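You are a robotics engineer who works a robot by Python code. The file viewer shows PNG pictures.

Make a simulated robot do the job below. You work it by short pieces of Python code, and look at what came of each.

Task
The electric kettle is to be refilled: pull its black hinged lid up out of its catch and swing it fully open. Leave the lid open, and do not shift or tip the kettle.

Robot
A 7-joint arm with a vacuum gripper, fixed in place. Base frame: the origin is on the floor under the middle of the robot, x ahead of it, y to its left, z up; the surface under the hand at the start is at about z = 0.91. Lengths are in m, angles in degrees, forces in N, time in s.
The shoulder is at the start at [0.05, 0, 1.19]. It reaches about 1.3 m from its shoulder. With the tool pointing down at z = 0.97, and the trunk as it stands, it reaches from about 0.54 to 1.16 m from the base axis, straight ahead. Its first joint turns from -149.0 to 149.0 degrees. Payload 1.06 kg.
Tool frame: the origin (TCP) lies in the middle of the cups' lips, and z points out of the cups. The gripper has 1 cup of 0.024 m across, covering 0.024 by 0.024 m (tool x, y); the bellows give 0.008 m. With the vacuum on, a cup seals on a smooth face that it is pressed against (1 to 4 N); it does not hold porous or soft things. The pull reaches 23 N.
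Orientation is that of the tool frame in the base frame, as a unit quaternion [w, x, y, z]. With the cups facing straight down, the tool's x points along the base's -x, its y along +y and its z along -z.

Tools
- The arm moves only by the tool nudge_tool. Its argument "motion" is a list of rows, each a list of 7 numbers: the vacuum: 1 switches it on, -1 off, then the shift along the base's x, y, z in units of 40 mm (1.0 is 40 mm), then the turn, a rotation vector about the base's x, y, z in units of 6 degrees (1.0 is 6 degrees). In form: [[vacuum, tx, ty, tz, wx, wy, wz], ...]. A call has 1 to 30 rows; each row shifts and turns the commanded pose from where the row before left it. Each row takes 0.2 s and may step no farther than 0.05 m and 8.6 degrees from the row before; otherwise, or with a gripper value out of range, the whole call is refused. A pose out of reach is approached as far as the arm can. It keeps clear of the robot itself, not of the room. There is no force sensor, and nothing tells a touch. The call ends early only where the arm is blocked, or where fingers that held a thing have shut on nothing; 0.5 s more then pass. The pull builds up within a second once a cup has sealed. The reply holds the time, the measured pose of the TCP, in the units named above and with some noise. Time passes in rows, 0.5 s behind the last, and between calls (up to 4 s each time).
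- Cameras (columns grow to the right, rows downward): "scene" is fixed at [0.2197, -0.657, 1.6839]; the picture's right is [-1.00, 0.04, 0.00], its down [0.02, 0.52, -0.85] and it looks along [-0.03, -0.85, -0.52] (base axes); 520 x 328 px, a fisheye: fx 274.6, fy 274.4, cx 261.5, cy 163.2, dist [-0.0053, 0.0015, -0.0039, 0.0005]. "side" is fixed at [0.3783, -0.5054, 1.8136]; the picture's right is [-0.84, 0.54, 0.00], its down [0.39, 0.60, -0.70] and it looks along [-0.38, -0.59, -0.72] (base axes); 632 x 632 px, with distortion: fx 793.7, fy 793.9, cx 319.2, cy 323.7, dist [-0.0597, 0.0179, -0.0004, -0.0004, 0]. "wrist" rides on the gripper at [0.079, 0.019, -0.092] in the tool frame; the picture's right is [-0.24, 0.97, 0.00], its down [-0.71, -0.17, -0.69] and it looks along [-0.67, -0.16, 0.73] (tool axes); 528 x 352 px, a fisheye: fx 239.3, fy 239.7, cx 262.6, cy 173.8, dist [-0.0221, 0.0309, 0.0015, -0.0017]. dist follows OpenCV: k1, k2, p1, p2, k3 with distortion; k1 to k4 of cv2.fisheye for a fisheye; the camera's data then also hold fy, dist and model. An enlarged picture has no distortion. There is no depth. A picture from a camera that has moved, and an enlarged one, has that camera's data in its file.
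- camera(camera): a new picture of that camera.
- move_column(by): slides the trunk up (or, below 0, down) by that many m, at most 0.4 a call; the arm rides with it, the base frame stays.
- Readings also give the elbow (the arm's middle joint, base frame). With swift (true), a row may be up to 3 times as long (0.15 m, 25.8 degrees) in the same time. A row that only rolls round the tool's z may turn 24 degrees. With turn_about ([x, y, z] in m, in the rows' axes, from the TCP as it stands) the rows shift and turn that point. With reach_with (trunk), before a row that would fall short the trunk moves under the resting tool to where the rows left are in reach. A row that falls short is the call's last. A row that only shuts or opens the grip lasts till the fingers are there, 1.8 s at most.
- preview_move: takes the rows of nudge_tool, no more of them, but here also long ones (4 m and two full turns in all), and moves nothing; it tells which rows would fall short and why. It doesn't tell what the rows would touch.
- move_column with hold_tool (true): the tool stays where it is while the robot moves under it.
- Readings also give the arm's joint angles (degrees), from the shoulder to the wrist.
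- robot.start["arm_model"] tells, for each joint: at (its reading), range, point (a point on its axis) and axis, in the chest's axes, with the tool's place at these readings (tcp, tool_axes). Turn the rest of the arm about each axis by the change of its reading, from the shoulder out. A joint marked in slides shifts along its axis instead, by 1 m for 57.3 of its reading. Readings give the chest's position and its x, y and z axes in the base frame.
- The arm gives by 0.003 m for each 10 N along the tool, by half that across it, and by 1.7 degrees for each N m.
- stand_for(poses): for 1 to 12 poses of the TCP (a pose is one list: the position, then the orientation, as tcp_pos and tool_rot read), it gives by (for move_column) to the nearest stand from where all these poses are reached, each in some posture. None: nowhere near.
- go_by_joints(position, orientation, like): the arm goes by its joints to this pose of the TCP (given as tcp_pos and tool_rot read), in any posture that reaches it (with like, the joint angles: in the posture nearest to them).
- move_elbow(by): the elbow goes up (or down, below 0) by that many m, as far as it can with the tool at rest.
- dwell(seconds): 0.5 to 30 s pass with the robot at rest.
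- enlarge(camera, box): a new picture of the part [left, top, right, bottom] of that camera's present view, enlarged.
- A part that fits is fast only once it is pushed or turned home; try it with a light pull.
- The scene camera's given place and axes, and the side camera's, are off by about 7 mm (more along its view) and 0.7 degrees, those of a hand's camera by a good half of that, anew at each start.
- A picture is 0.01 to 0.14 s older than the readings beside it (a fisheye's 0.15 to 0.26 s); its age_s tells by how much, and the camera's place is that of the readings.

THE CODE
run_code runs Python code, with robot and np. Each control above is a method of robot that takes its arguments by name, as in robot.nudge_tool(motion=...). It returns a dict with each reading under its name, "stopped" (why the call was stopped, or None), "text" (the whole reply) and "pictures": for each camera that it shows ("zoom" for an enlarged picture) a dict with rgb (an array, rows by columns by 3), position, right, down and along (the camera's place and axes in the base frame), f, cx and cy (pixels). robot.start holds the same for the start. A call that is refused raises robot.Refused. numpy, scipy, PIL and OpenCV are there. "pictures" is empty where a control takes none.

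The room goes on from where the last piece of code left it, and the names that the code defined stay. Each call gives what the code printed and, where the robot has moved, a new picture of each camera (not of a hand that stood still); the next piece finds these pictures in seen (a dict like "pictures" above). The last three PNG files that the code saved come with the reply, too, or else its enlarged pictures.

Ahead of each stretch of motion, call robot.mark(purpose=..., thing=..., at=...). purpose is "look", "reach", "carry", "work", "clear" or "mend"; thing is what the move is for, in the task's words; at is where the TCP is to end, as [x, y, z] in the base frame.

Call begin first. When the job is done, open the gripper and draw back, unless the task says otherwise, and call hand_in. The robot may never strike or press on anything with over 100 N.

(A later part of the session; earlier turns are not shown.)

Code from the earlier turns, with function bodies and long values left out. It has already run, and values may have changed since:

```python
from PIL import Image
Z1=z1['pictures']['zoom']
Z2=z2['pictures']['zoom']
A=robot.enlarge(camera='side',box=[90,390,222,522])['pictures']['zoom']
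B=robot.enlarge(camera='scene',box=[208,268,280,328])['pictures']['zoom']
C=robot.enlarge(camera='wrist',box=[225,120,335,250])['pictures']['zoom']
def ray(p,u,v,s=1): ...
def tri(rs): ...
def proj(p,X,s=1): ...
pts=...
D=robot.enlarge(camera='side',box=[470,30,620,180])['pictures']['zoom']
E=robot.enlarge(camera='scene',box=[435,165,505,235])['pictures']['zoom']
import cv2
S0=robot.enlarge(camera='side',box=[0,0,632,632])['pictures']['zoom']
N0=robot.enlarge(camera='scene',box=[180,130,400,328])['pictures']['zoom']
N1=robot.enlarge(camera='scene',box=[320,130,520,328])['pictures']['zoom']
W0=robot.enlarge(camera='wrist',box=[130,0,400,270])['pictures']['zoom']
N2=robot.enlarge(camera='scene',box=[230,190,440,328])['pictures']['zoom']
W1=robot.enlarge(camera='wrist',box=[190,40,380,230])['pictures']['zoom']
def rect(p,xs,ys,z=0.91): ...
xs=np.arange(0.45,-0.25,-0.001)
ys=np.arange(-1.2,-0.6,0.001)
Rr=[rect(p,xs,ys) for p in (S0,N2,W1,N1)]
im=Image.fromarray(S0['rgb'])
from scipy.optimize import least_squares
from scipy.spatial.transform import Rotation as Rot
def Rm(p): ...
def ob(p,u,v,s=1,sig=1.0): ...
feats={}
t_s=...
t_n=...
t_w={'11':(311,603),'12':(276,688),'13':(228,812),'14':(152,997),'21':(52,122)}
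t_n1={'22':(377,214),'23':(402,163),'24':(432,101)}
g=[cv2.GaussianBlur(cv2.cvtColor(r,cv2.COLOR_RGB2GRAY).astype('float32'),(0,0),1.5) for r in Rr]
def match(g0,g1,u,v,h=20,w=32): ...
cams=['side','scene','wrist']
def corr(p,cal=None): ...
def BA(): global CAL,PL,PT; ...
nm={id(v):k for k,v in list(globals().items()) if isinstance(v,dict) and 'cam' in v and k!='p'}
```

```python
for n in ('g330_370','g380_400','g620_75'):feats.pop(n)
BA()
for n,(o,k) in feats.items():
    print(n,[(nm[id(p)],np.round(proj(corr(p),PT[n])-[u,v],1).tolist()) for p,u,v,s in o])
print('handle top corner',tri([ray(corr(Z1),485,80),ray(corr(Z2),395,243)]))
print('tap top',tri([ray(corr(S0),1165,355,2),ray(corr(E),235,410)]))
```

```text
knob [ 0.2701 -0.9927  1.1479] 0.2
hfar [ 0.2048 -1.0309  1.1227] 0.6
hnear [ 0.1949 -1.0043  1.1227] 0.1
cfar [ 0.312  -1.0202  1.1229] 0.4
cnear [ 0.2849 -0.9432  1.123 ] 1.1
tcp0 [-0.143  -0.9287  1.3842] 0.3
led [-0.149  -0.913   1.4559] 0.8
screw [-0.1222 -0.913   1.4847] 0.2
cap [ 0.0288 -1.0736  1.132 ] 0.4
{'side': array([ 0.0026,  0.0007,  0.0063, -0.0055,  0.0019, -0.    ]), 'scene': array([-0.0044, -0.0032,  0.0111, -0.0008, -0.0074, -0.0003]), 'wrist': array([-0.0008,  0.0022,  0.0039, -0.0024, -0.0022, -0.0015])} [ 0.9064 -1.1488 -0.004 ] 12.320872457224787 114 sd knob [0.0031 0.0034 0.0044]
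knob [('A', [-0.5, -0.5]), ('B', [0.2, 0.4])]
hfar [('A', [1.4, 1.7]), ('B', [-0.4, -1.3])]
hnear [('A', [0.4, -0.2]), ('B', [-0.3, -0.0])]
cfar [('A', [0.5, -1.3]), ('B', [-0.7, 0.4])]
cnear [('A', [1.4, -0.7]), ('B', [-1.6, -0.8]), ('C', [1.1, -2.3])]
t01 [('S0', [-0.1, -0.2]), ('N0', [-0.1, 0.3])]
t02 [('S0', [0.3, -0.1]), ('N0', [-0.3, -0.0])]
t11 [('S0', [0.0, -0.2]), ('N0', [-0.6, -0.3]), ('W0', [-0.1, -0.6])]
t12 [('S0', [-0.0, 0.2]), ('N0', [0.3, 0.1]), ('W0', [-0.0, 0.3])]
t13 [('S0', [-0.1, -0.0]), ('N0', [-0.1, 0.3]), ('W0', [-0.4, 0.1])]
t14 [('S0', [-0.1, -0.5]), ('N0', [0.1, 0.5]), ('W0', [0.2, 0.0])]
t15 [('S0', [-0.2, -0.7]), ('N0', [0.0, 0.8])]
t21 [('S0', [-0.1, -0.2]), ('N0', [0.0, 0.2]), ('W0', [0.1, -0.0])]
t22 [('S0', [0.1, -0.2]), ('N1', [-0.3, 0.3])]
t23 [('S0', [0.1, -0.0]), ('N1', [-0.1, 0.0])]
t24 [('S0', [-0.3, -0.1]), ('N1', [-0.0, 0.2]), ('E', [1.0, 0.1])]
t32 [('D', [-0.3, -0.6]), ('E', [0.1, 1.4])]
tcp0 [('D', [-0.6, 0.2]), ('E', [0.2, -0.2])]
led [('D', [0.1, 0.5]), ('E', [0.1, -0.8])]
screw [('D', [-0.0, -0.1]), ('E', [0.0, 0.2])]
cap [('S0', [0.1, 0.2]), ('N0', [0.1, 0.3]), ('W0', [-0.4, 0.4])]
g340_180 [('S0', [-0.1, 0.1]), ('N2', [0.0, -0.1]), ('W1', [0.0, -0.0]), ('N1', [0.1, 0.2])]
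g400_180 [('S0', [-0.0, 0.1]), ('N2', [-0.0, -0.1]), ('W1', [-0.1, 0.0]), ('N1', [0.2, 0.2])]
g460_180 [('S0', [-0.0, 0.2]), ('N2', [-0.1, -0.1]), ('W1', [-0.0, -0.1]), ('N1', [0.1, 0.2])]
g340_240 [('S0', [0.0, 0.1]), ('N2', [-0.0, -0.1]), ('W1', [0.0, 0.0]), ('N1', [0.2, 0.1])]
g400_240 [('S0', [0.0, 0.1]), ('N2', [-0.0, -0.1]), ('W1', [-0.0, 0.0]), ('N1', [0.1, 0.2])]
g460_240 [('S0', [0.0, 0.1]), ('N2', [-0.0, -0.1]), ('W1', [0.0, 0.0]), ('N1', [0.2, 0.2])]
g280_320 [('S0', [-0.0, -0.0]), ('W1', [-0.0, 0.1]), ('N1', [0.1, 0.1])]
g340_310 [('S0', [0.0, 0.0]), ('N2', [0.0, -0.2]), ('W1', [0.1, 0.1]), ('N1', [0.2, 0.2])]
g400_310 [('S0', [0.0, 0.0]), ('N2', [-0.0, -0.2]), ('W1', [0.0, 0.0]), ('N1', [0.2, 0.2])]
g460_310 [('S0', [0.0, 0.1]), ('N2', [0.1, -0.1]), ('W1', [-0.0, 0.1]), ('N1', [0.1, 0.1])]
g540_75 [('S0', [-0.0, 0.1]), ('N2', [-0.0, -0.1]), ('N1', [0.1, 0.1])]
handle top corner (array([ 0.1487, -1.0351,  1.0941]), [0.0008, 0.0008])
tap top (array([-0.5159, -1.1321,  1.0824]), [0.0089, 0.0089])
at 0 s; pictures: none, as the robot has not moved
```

```python
def avg(cam,box,n=6):
    ps=[robot.enlarge(camera=cam,box=box)['pictures']['zoom'] for i in range(n)]
    p=dict(ps[0]);p['cam']=cam;p['fl']=np.mean([q['rgb'].astype('float32') for q in ps],0);p['rgb']=p['fl'].round().astype('uint8');return p
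A2=avg('side',[90,390,222,522],3);B2=avg('scene',[208,268,280,328],3)
for p,n in((A2,'A'),(B2,'B')):
    im=Image.fromarray(np.clip((p['fl']-25)*4.5,0,255).astype('uint8'));im.resize((im.width*2,im.height*2),Image.LANCZOS).save(n+'.png')
F=avg('scene',[430,90,520,235],1)
im=Image.fromarray(((F['rgb']/255.)**0.7*255).astype('uint8')).resize((1040,1040),Image.LANCZOS)
im=np.array(im);t0=np.array(robot.start['tcp_pos'])
for h,r in((0,.012),(.05,.022),(.10,.04),(.128,.04),(.193,.04)):
    an=np.linspace(0,2*np.pi,60);P=t0+np.stack([r*np.cos(an),r*np.sin(an),an*0+h],1)
    cv2.polylines(im,[proj(corr(F),P,2).round().astype('int32')],False,(255,0,0),1)
Image.fromarray(im).save('F.png')
```

```text
at 0 s; pictures: A.png, B.png, F.png
```

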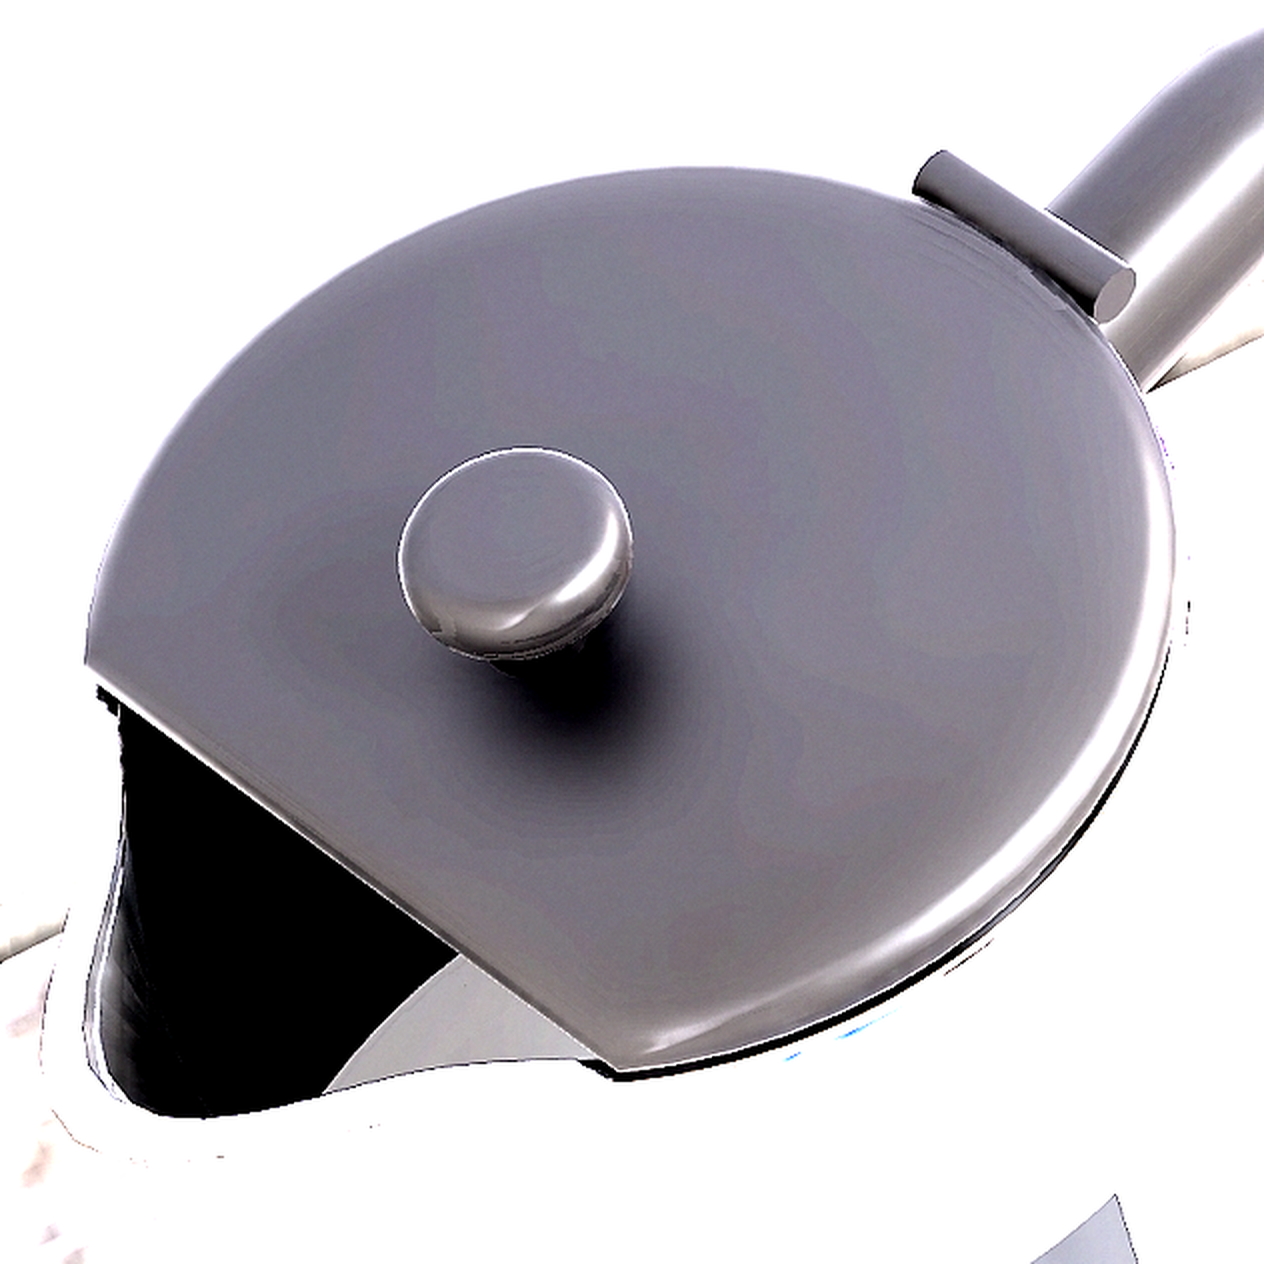

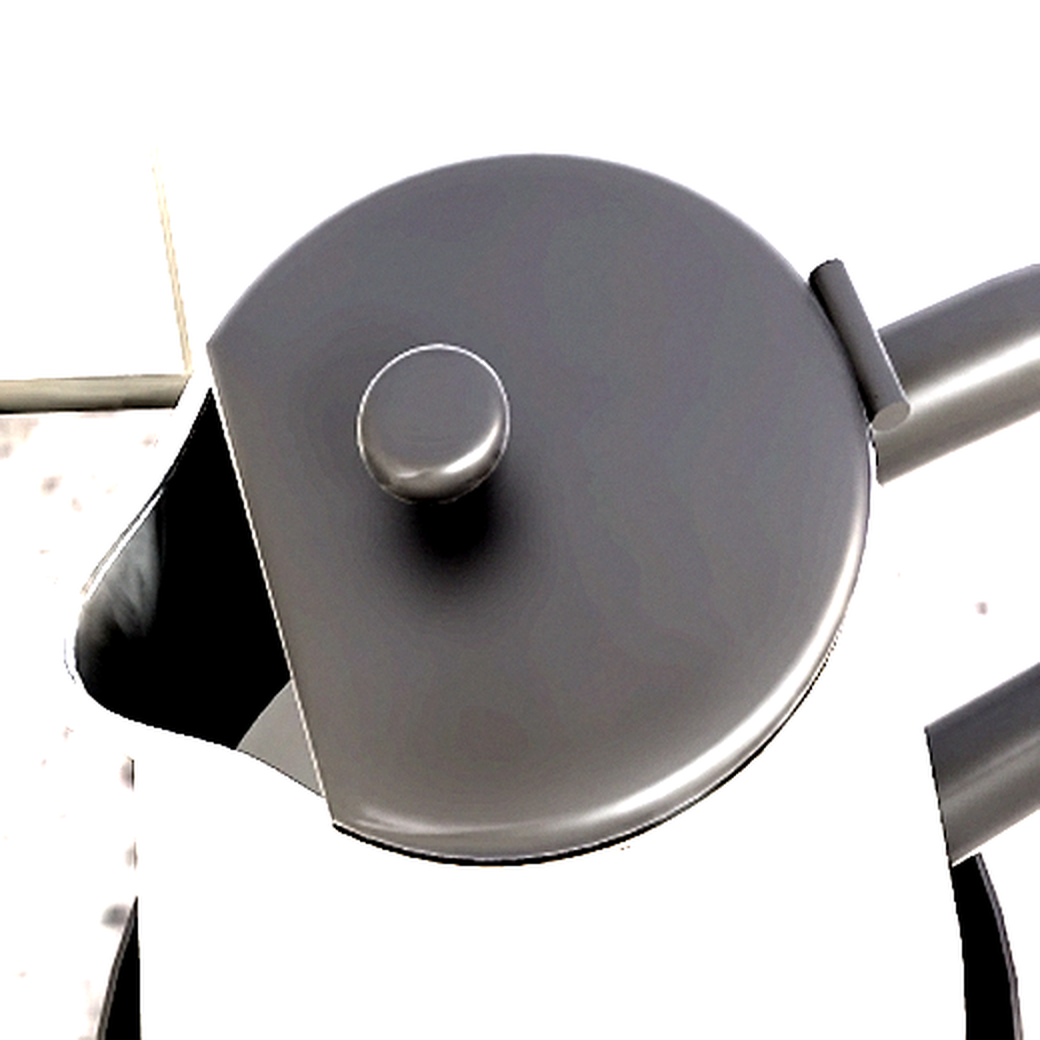

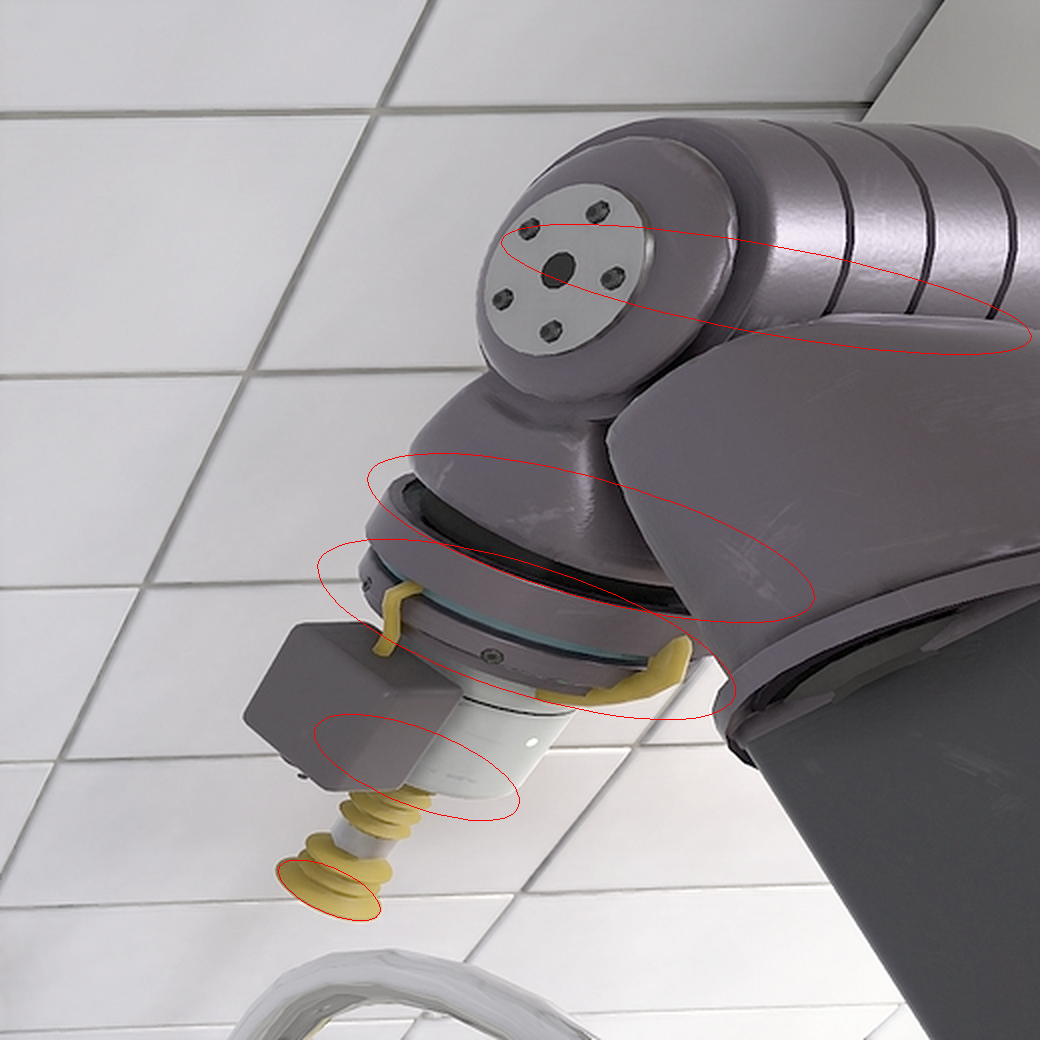

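```python
def frame():
    global H,a_,u_,ez
    ez=np.array([0,0,1.]);H=(PT['hfar']+PT['hnear'])/2
    a_=PT['cnear']-PT['cfar'];a_[2]=0;a_/=np.linalg.norm(a_);u_=np.cross(a_,ez)
frame()
K=lambda P:np.array([(P-H)@u_,(P-H)@a_,(P-H)@ez])
print(H,u_,a_,{k:K(PT[k]) for k in('knob','cfar','cnear','hfar','hnear','cap')})
print('wrist housing end',tri([ray(corr(F),558,270,2),(t0+[0,0,.193],np.array([0.9791,-0.2035,0]))])[0]-(t0+[0,0,.193]))
G=H+0.087*u_+0.026*a_+0.002*ez;print(G)
rows=[[-1,*((G+[0,0,.035]-t0)/.04),0,0,0],[-1,0,0,-.035/.04,0,0,0]]
def arc(P0,angs,vac=1):
    out=[];P=lambda t:H+Rot.from_rotvec(-a_*np.radians(t)).apply(P0-H)
    for t1,t2 in zip(angs[:-1],angs[1:]):
        out.append([vac,*((P(t2)-P(t1))/.04),*(-a_*(t2-t1)/6)])
    return [[float(x) for x in r] for r in out]
for end in (90,105):
    r=robot.preview_move(motion=[[float(x) for x in r] for r in rows]+arc(G,np.arange(0,end+1,5.)));print(r['text'])
```

```text
[ 0.1999 -1.0176  1.1227] [ 0.9431  0.3325 -0.    ] [-0.3325  0.9431  0.    ] {'knob': array([0.0745, 0.0001, 0.0252]), 'cfar': array([ 0.1049, -0.0398,  0.0002]), 'cnear': array([0.1049, 0.0418, 0.0004]), 'hfar': array([ 0.0002, -0.0142,  0.    ]), 'hnear': array([-0.0002,  0.0142, -0.    ]), 'cap': array([-0.1799,  0.004 ,  0.0094])}
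wrist housing end [ 0.0353 -0.0074  0.0002]
[ 0.2733 -0.9641  1.1247]
every row is in reach
every row is in reach
at 0 s; pictures: scene, wrist, side
```

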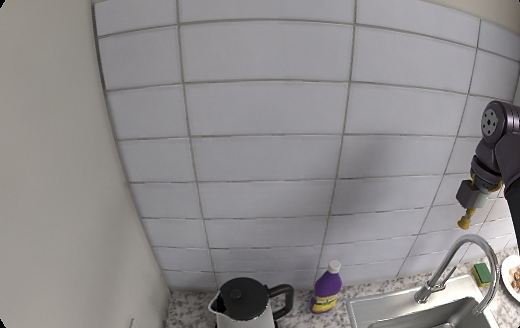

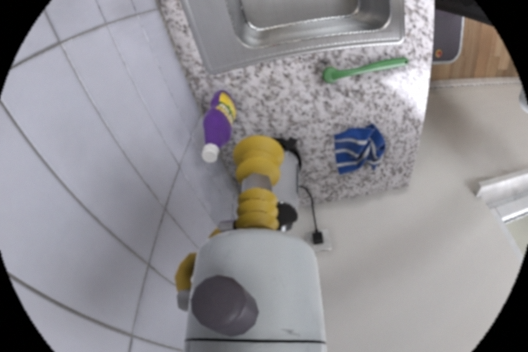

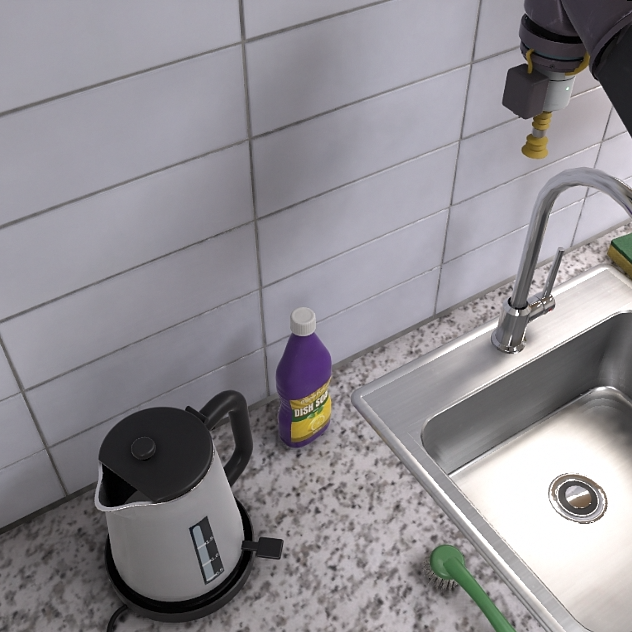

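```python
REFs=avg('side',[80,400,300,630],2);REFn=avg('scene',[195,278,335,328],2);REFsoap=avg('side',[240,295,380,455],1)
Image.fromarray(REFs['rgb']).save('refs.png');Image.fromarray(REFn['rgb']).save('refn.png')
def bez(Ps,n):
    Ps=[np.array(p,float) for p in Ps];t=np.linspace(0,1,400)[:,None]
    c=(1-t)**3*Ps[0]+3*(1-t)**2*t*Ps[1]+3*(1-t)*t**2*Ps[2]+t**3*Ps[3]
    L=np.r_[0,np.cumsum(np.linalg.norm(np.diff(c,axis=0),axis=1))];s=np.linspace(0,1,n+1);s=(3*s**2-2*s**3)
    return np.stack([np.interp(s*L[-1],L,c[:,i]) for i in range(3)],1),s
pre=G+[0,0,.035]
path,_=bez([t0,t0+[.2,-.017,-.04],pre+[-.02,0,.12],pre],17)
rows=[[-1,*map(float,d/.04),0,0,0] for d in np.diff(path,axis=0)]
print(np.linalg.norm(np.diff(path,axis=0),axis=1).max())
robot.mark(purpose='reach',thing='kettle lid',at=[float(x) for x in G])
r=robot.nudge_tool(motion=rows);print(r['text'])
```

```text
0.0438405105866197
clock: 3.8
tcp_pos: [0.2751, -0.9637, 1.1599]
tool_rot: [0.0, 0.0, 1.0, -0.001]
joint angles: [76.9, 99.3, 15.0, 15.0, 0.0, -99.3, -76.9]
elbow: [0.2523, -0.8701, 1.3341]
joints allow a turn about the tool's z of: [250.0, -90.0]
trunk travel left (down, up): [-0.685, 0.025]
chest position: [-0.0001, 0.0003, 1.1904]
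chest axes: [[1.0, 0.0, 0.0], [0.0, 1.0, 0.0001], [0.0, -0.0001, 1.0]]
at 4 s; pictures: scene, wrist, side, refs.png, refn.png
```

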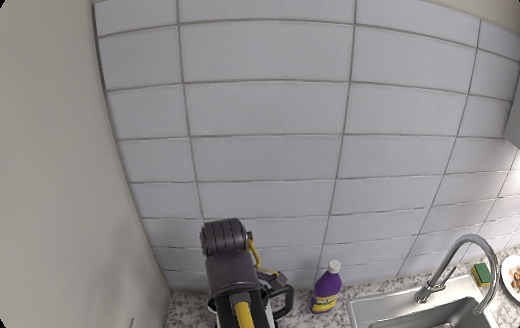

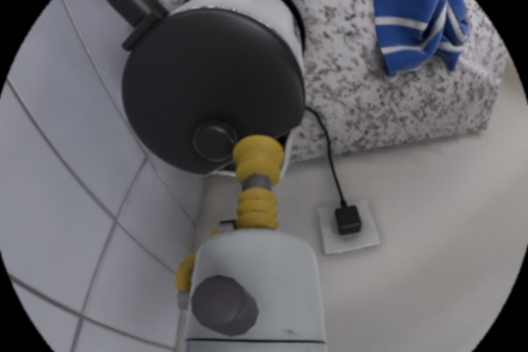

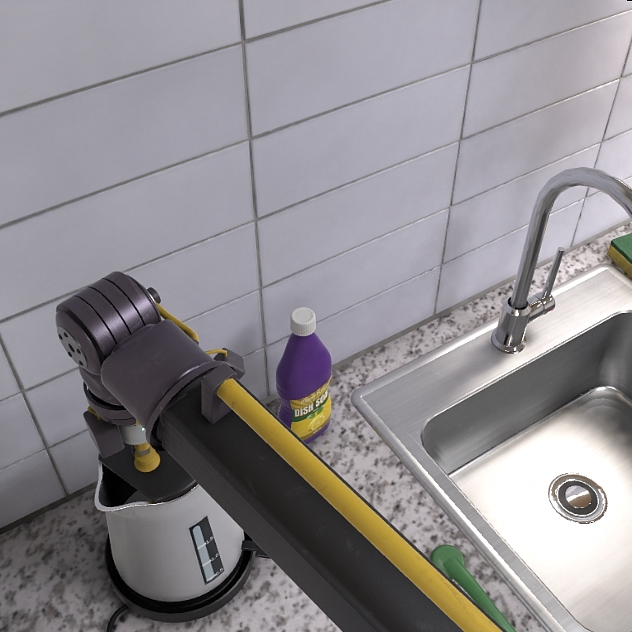

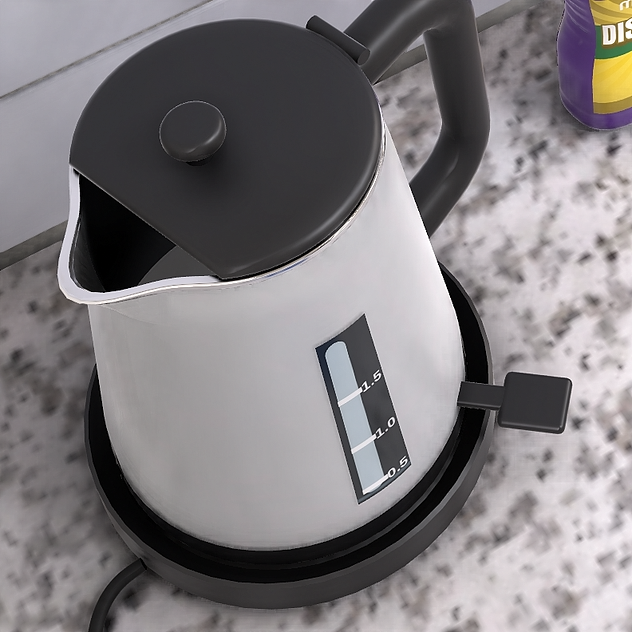

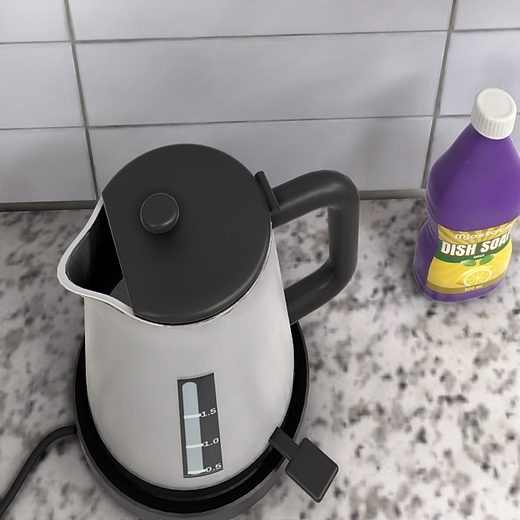

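```python
c=robot.camera(camera='wrist');print(c['text'],c.keys(),c['pictures']['wrist']['position'])
W2=avg('wrist',[115,0,315,200],3);A3=avg('side',[90,390,222,522],1);B3=avg('scene',[215,220,315,320],1)
print(W2['position'],W2['f'],W2['cx'],W2['cy'])
t1=np.array(r['tcp_pos'])
for p,n,gm in((W2,'W2',.55),(A3,'A3',.7),(B3,'B3',.7)):
    im=Image.fromarray(((p['fl']/255.)**gm*255).astype('uint8'));im.resize((im.width*2,im.height*2),Image.LANCZOS).save(n+'.png')
    print(n,{k:proj(corr(p),PT[k],2).round() for k in('knob','cfar','cnear','hfar','hnear')},proj(corr(p),t1,2))
```

```text
taken dict_keys(['stopped', 'text', 'taken', 'pictures']) [ 0.1944 -0.9457  1.2515]
[ 0.1944 -0.9457  1.2515] 445.2 403.2 471.3
W2 {'knob': array([625., 861.]), 'cfar': array([594., 968.]), 'cnear': array([957., 782.]), 'hfar': array([173., 387.]), 'hnear': array([313., 225.])} [827.7177 904.9246]
A3 {'knob': array([511., 534.]), 'cfar': array([ 87., 665.]), 'cnear': array([ 615., 1067.]), 'hfar': array([933., 175.]), 'hnear': array([1116.,  295.])} [564.5267 684.2627]
B3 {'knob': array([251., 722.]), 'cfar': array([ 95., 680.]), 'cnear': array([ 180., 1002.]), 'hfar': array([520., 627.]), 'hnear': array([565., 726.])} [219.1531 816.2043]
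at 4 s; pictures: W2.png, A3.png, B3.png
```

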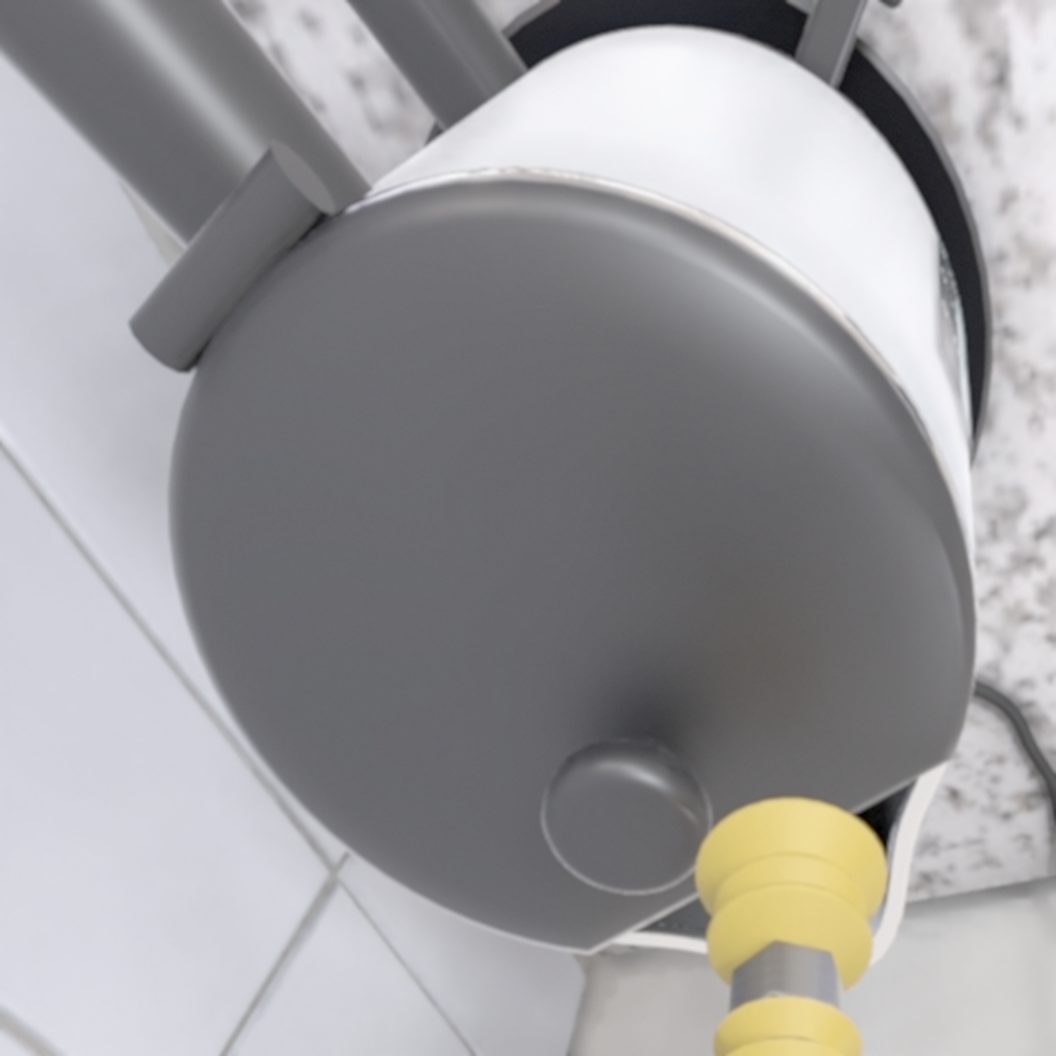

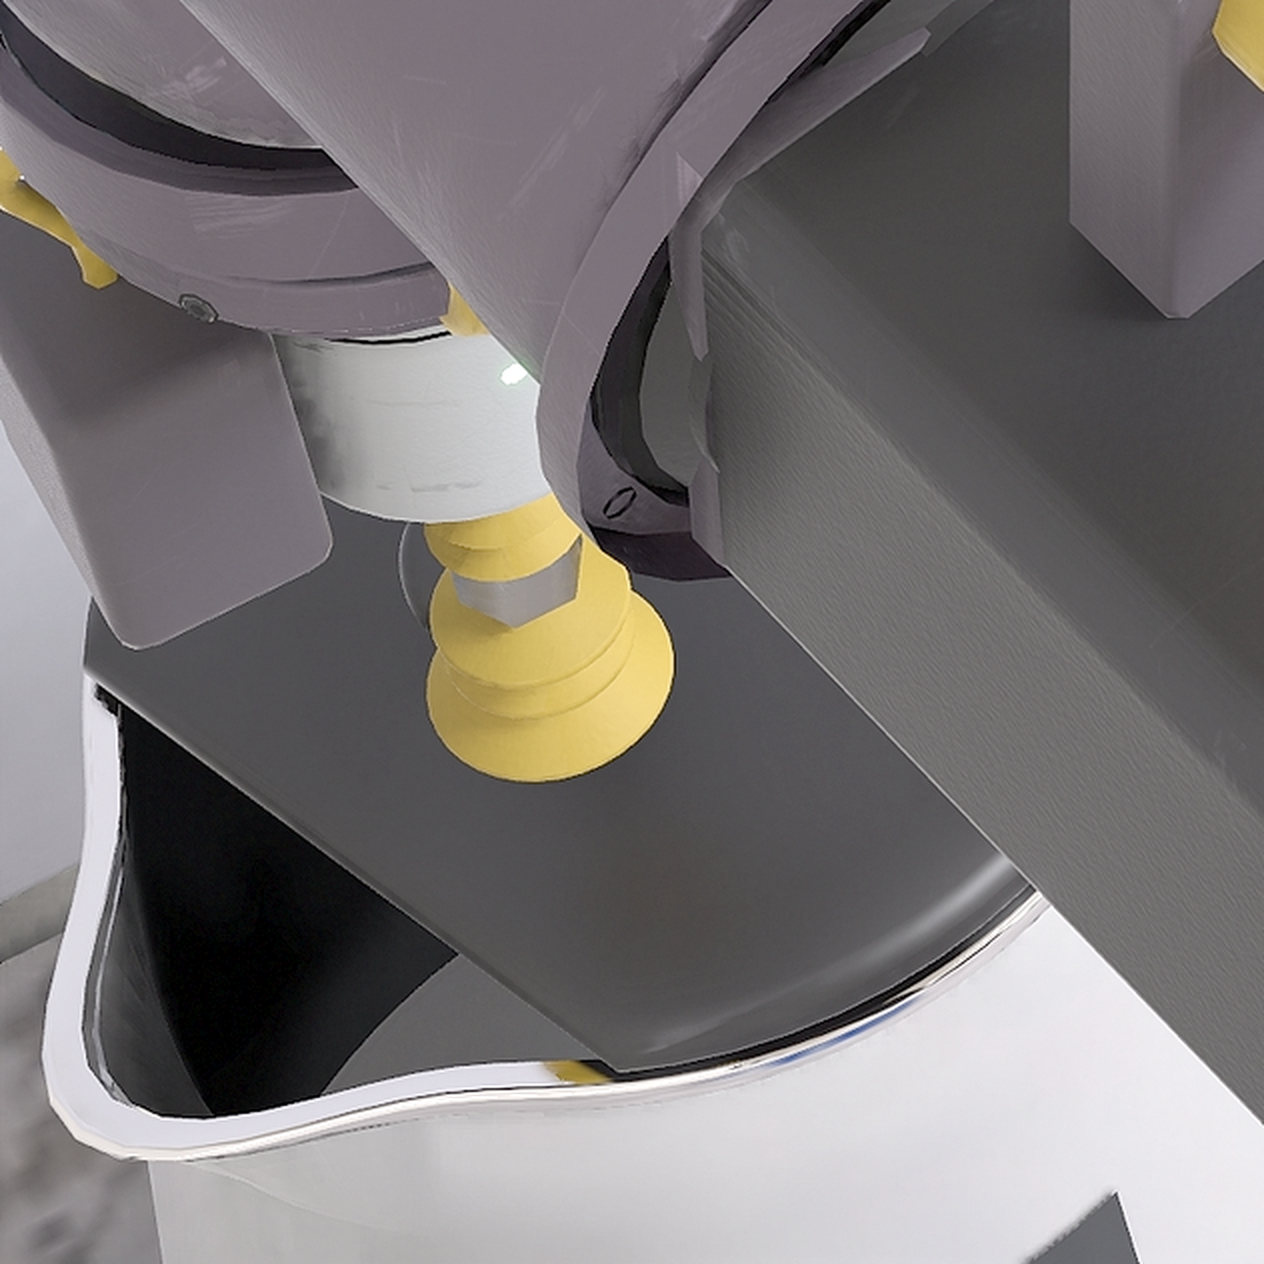

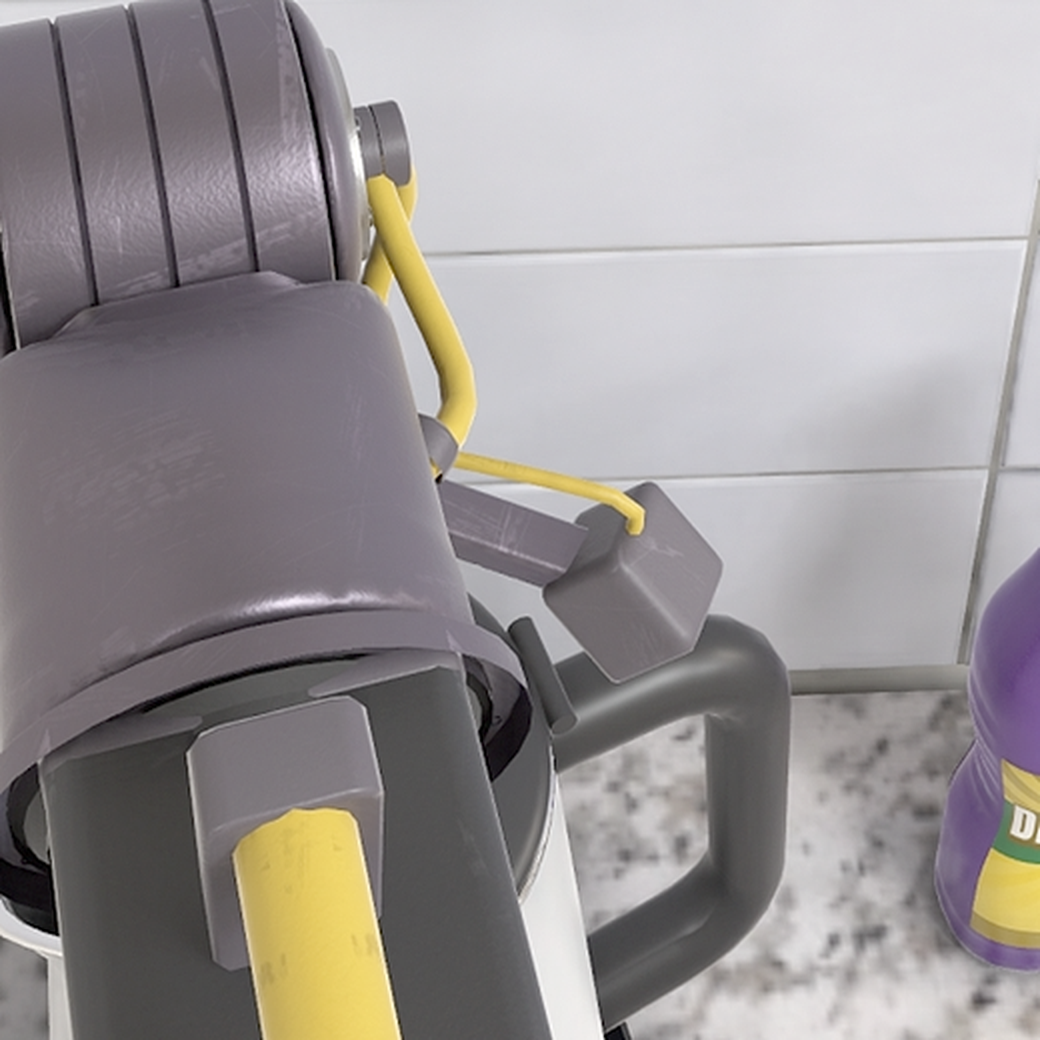

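```python
print(np.array([robot.camera(camera='wrist')['pictures']['wrist']['position'] for i in range(4)]))
t1=np.array([0.2733,-0.9644,1.160])
for k,uv,s in(('knob',(628,835),3),('hnear',(303,180),1.5),('hfar',(161,343),2),('cfar',(590,950),1.5),('cnear',(951,758),1.5),('t01',(335,873),1.5)):
    feats[k][0].append(ob(W2,*uv,2,s))
feats['tcp1']=([ob(A3,551,677,2,2),ob(W2,791,872,2,1.5)],t1)
feats['tcp0'][0].append(ob(C,351,287,2,2))
BA();frame()
print(H,u_,a_,{k:K(PT[k]) for k in('knob','cfar','cnear','hfar','hnear','cap','tcp1')})
```

```text
[[ 0.1944 -0.9457  1.2515]
 [ 0.1944 -0.9457  1.2515]
 [ 0.1944 -0.9457  1.2515]
 [ 0.1944 -0.9457  1.2515]]
knob [ 0.2682 -0.9885  1.1516] 0.7
hfar [ 0.2033 -1.0263  1.1265] 1.1
hnear [ 0.194  -1.0003  1.1266] 0.6
cfar [ 0.3098 -1.0168  1.1251] 0.4
cnear [ 0.2828 -0.941   1.1251] 1.5
tcp0 [-0.1433 -0.9283  1.3844] 0.8
led [-0.1476 -0.9118  1.457 ] 0.8
screw [-0.121  -0.912   1.4855] 0.2
cap [ 0.0289 -1.0699  1.1354] 0.3
tcp1 [ 0.2734 -0.9649  1.1596] 1.3
{'side': array([ 0.0029,  0.0002,  0.0091, -0.0059,  0.0037, -0.0027]), 'scene': array([-0.0042, -0.0026,  0.0117, -0.0024, -0.0067, -0.0034]), 'wrist': array([ 0.0022,  0.0061,  0.0036,  0.0028, -0.0023, -0.0023])} [ 0.9108 -1.1448 -0.0002] 20.458748518448342 132 sd knob [0.0007 0.001  0.0015]
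[ 0.1986 -1.0133  1.1266] [ 0.9421  0.3353 -0.    ] [-0.3353  0.9421  0.    ] {'knob': array([ 0.0739, -0.    ,  0.025 ]), 'cfar': array([ 0.1036, -0.0406, -0.0015]), 'cnear': array([ 0.1036,  0.0399, -0.0015]), 'hfar': array([ 0.    , -0.0138, -0.    ]), 'hnear': array([-0.    ,  0.0138,  0.    ]), 'cap': array([-0.1789,  0.0036,  0.0088]), 'tcp1': array([0.0867, 0.0206, 0.033 ])}
at 4 s; pictures: none, as the robot has not moved
```

```python
an=np.linspace(0,2*np.pi,80);circ=lambda c,r:c+np.stack([r*np.cos(an),r*np.sin(an),an*0],1)
G=H+0.0855*u_+0.0265*a_;G[2]=1.126;print(G)
for p,n,gm in((W2,'W2',.55),(A2,'A2',.55)):
    im=Image.fromarray(((p['fl']/255.)**gm*255).astype('uint8'));im=np.array(im.resize((im.width*2,im.height*2),Image.LANCZOS))
    kb=PT['knob'].copy();kb[2]=1.126;lc=H+.0618*u_;lc[2]=1.1251
    for c_,r_,col in((G,.012,(0,255,0)),(kb,.0055,(255,0,0)),(PT['knob']-[0,0,.003],.0118,(255,0,0)),(lc,.058,(0,0,255))):
        cv2.polylines(im,[proj(corr(p),circ(c_,r_),2).round().astype('int32')],False,col,1)
    Image.fromarray(im).save(n+'.png')
```

```text
[ 0.2703 -0.9597  1.126 ]
at 4 s; pictures: W2.png, A2.png
```

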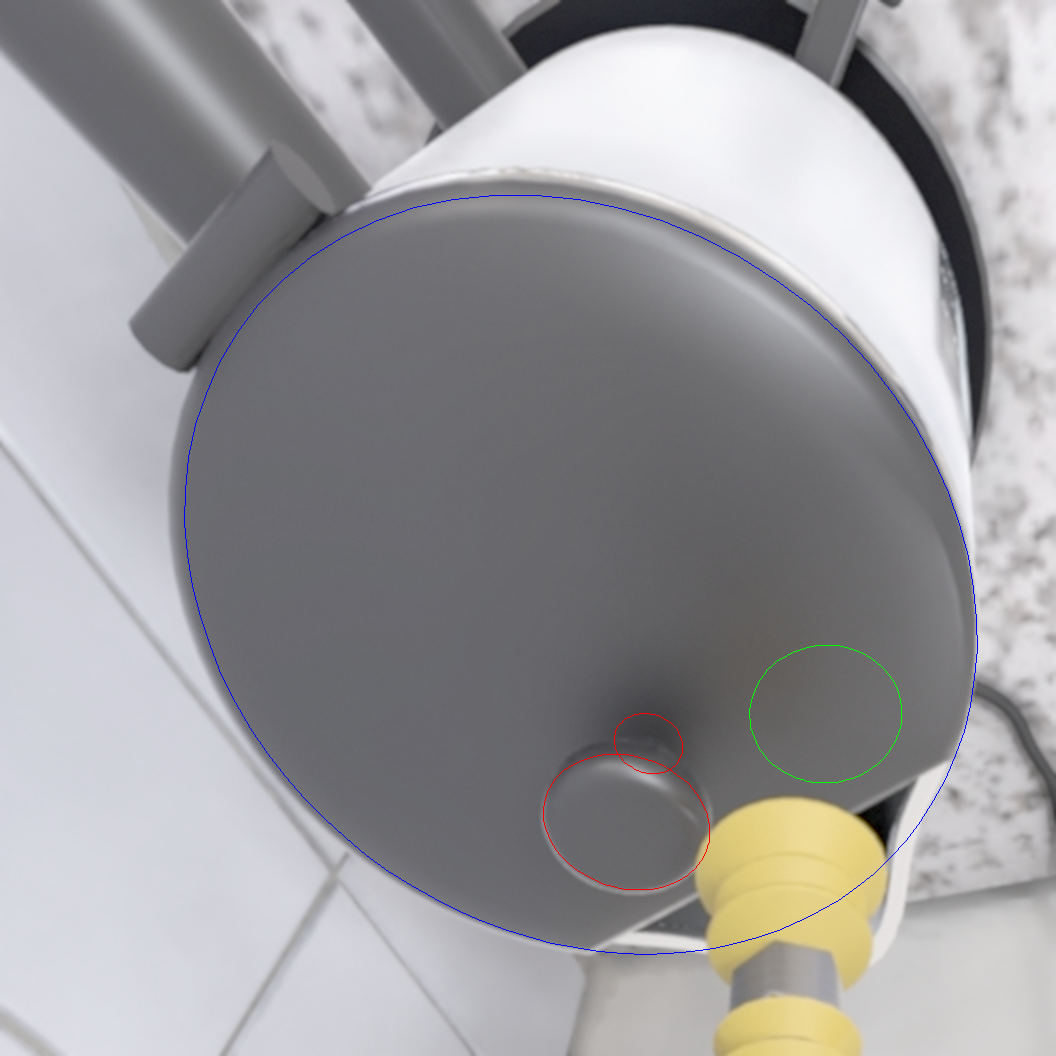

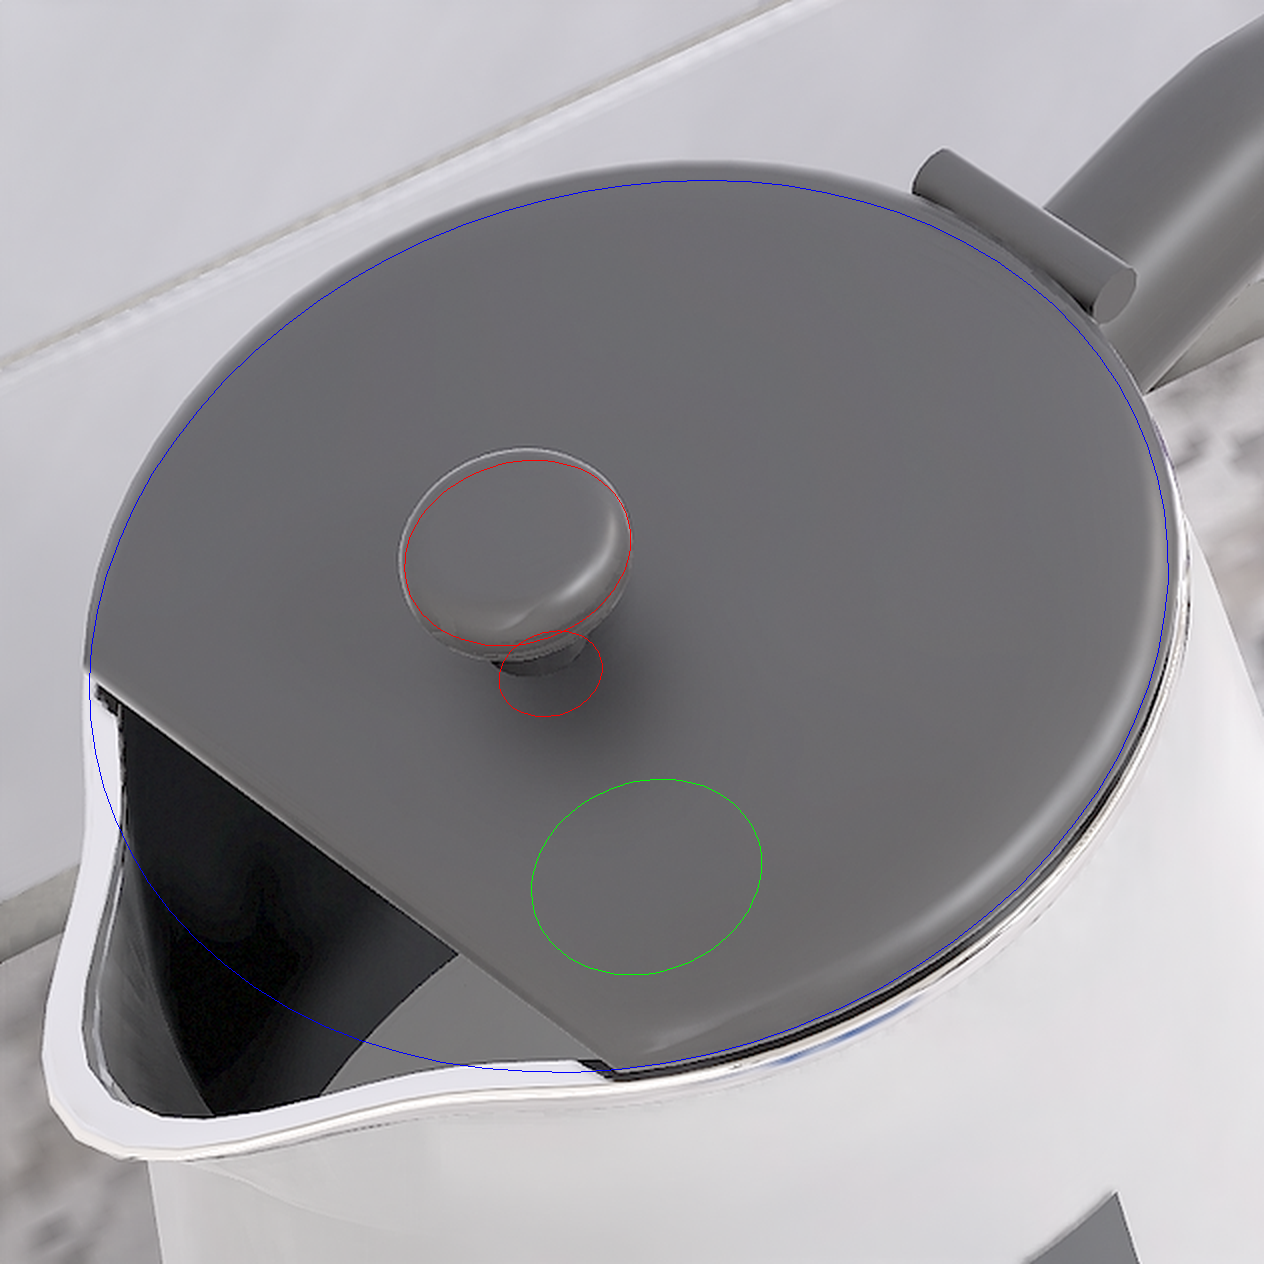

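```python
W3=avg('wrist',[115,0,315,200],10);W4=avg('wrist',[190,70,310,175],10)
import matplotlib
def enh(p,n):
    g=cv2.GaussianBlur(p['fl'],(0,0),1.0);m=np.median(g[200:320,200:320]);
    im=Image.fromarray(np.clip((g-m)*6+128,0,255).astype('uint8'));im.resize((im.width*2,im.height*2),Image.LANCZOS).save(n+'.png')
enh(W3,'W3');enh(W4,'W4')
```

```text
Traceback (most recent call last):
  File "code15", line 3, in <module>
    import matplotlib
ModuleNotFoundError: No module named 'matplotlib'
at 4 s; pictures: 059_zoom.png, 060_zoom.png, 061_zoom.png
```

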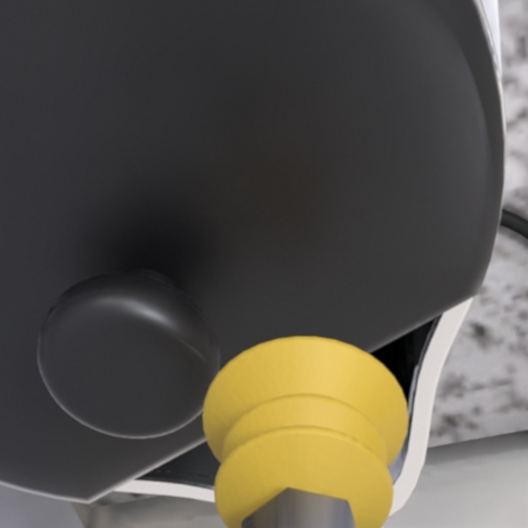

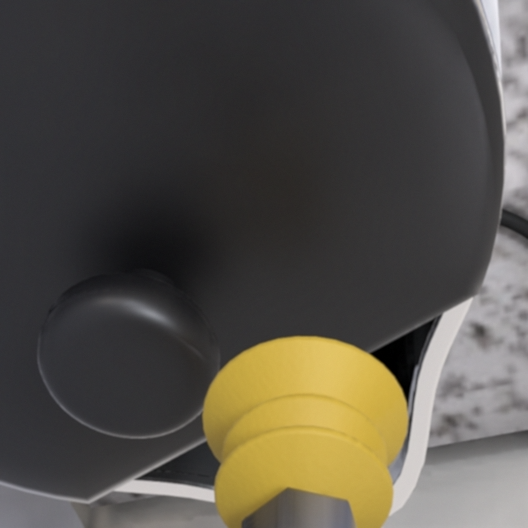

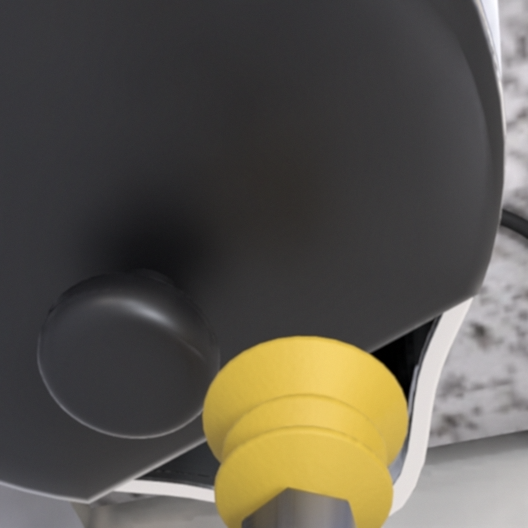

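```python
def enh(p,n):
    g=cv2.GaussianBlur(p['fl'],(0,0),1.0);m=np.median(g[200:320,200:320]);
    im=Image.fromarray(np.clip((g-m)*5+128,0,255).astype('uint8'));im.resize((im.width*2,im.height*2),Image.LANCZOS).save(n+'.png')
enh(W3,'W3');enh(W4,'W4')
```

```text
at 4 s; pictures: W3.png, W4.png
```

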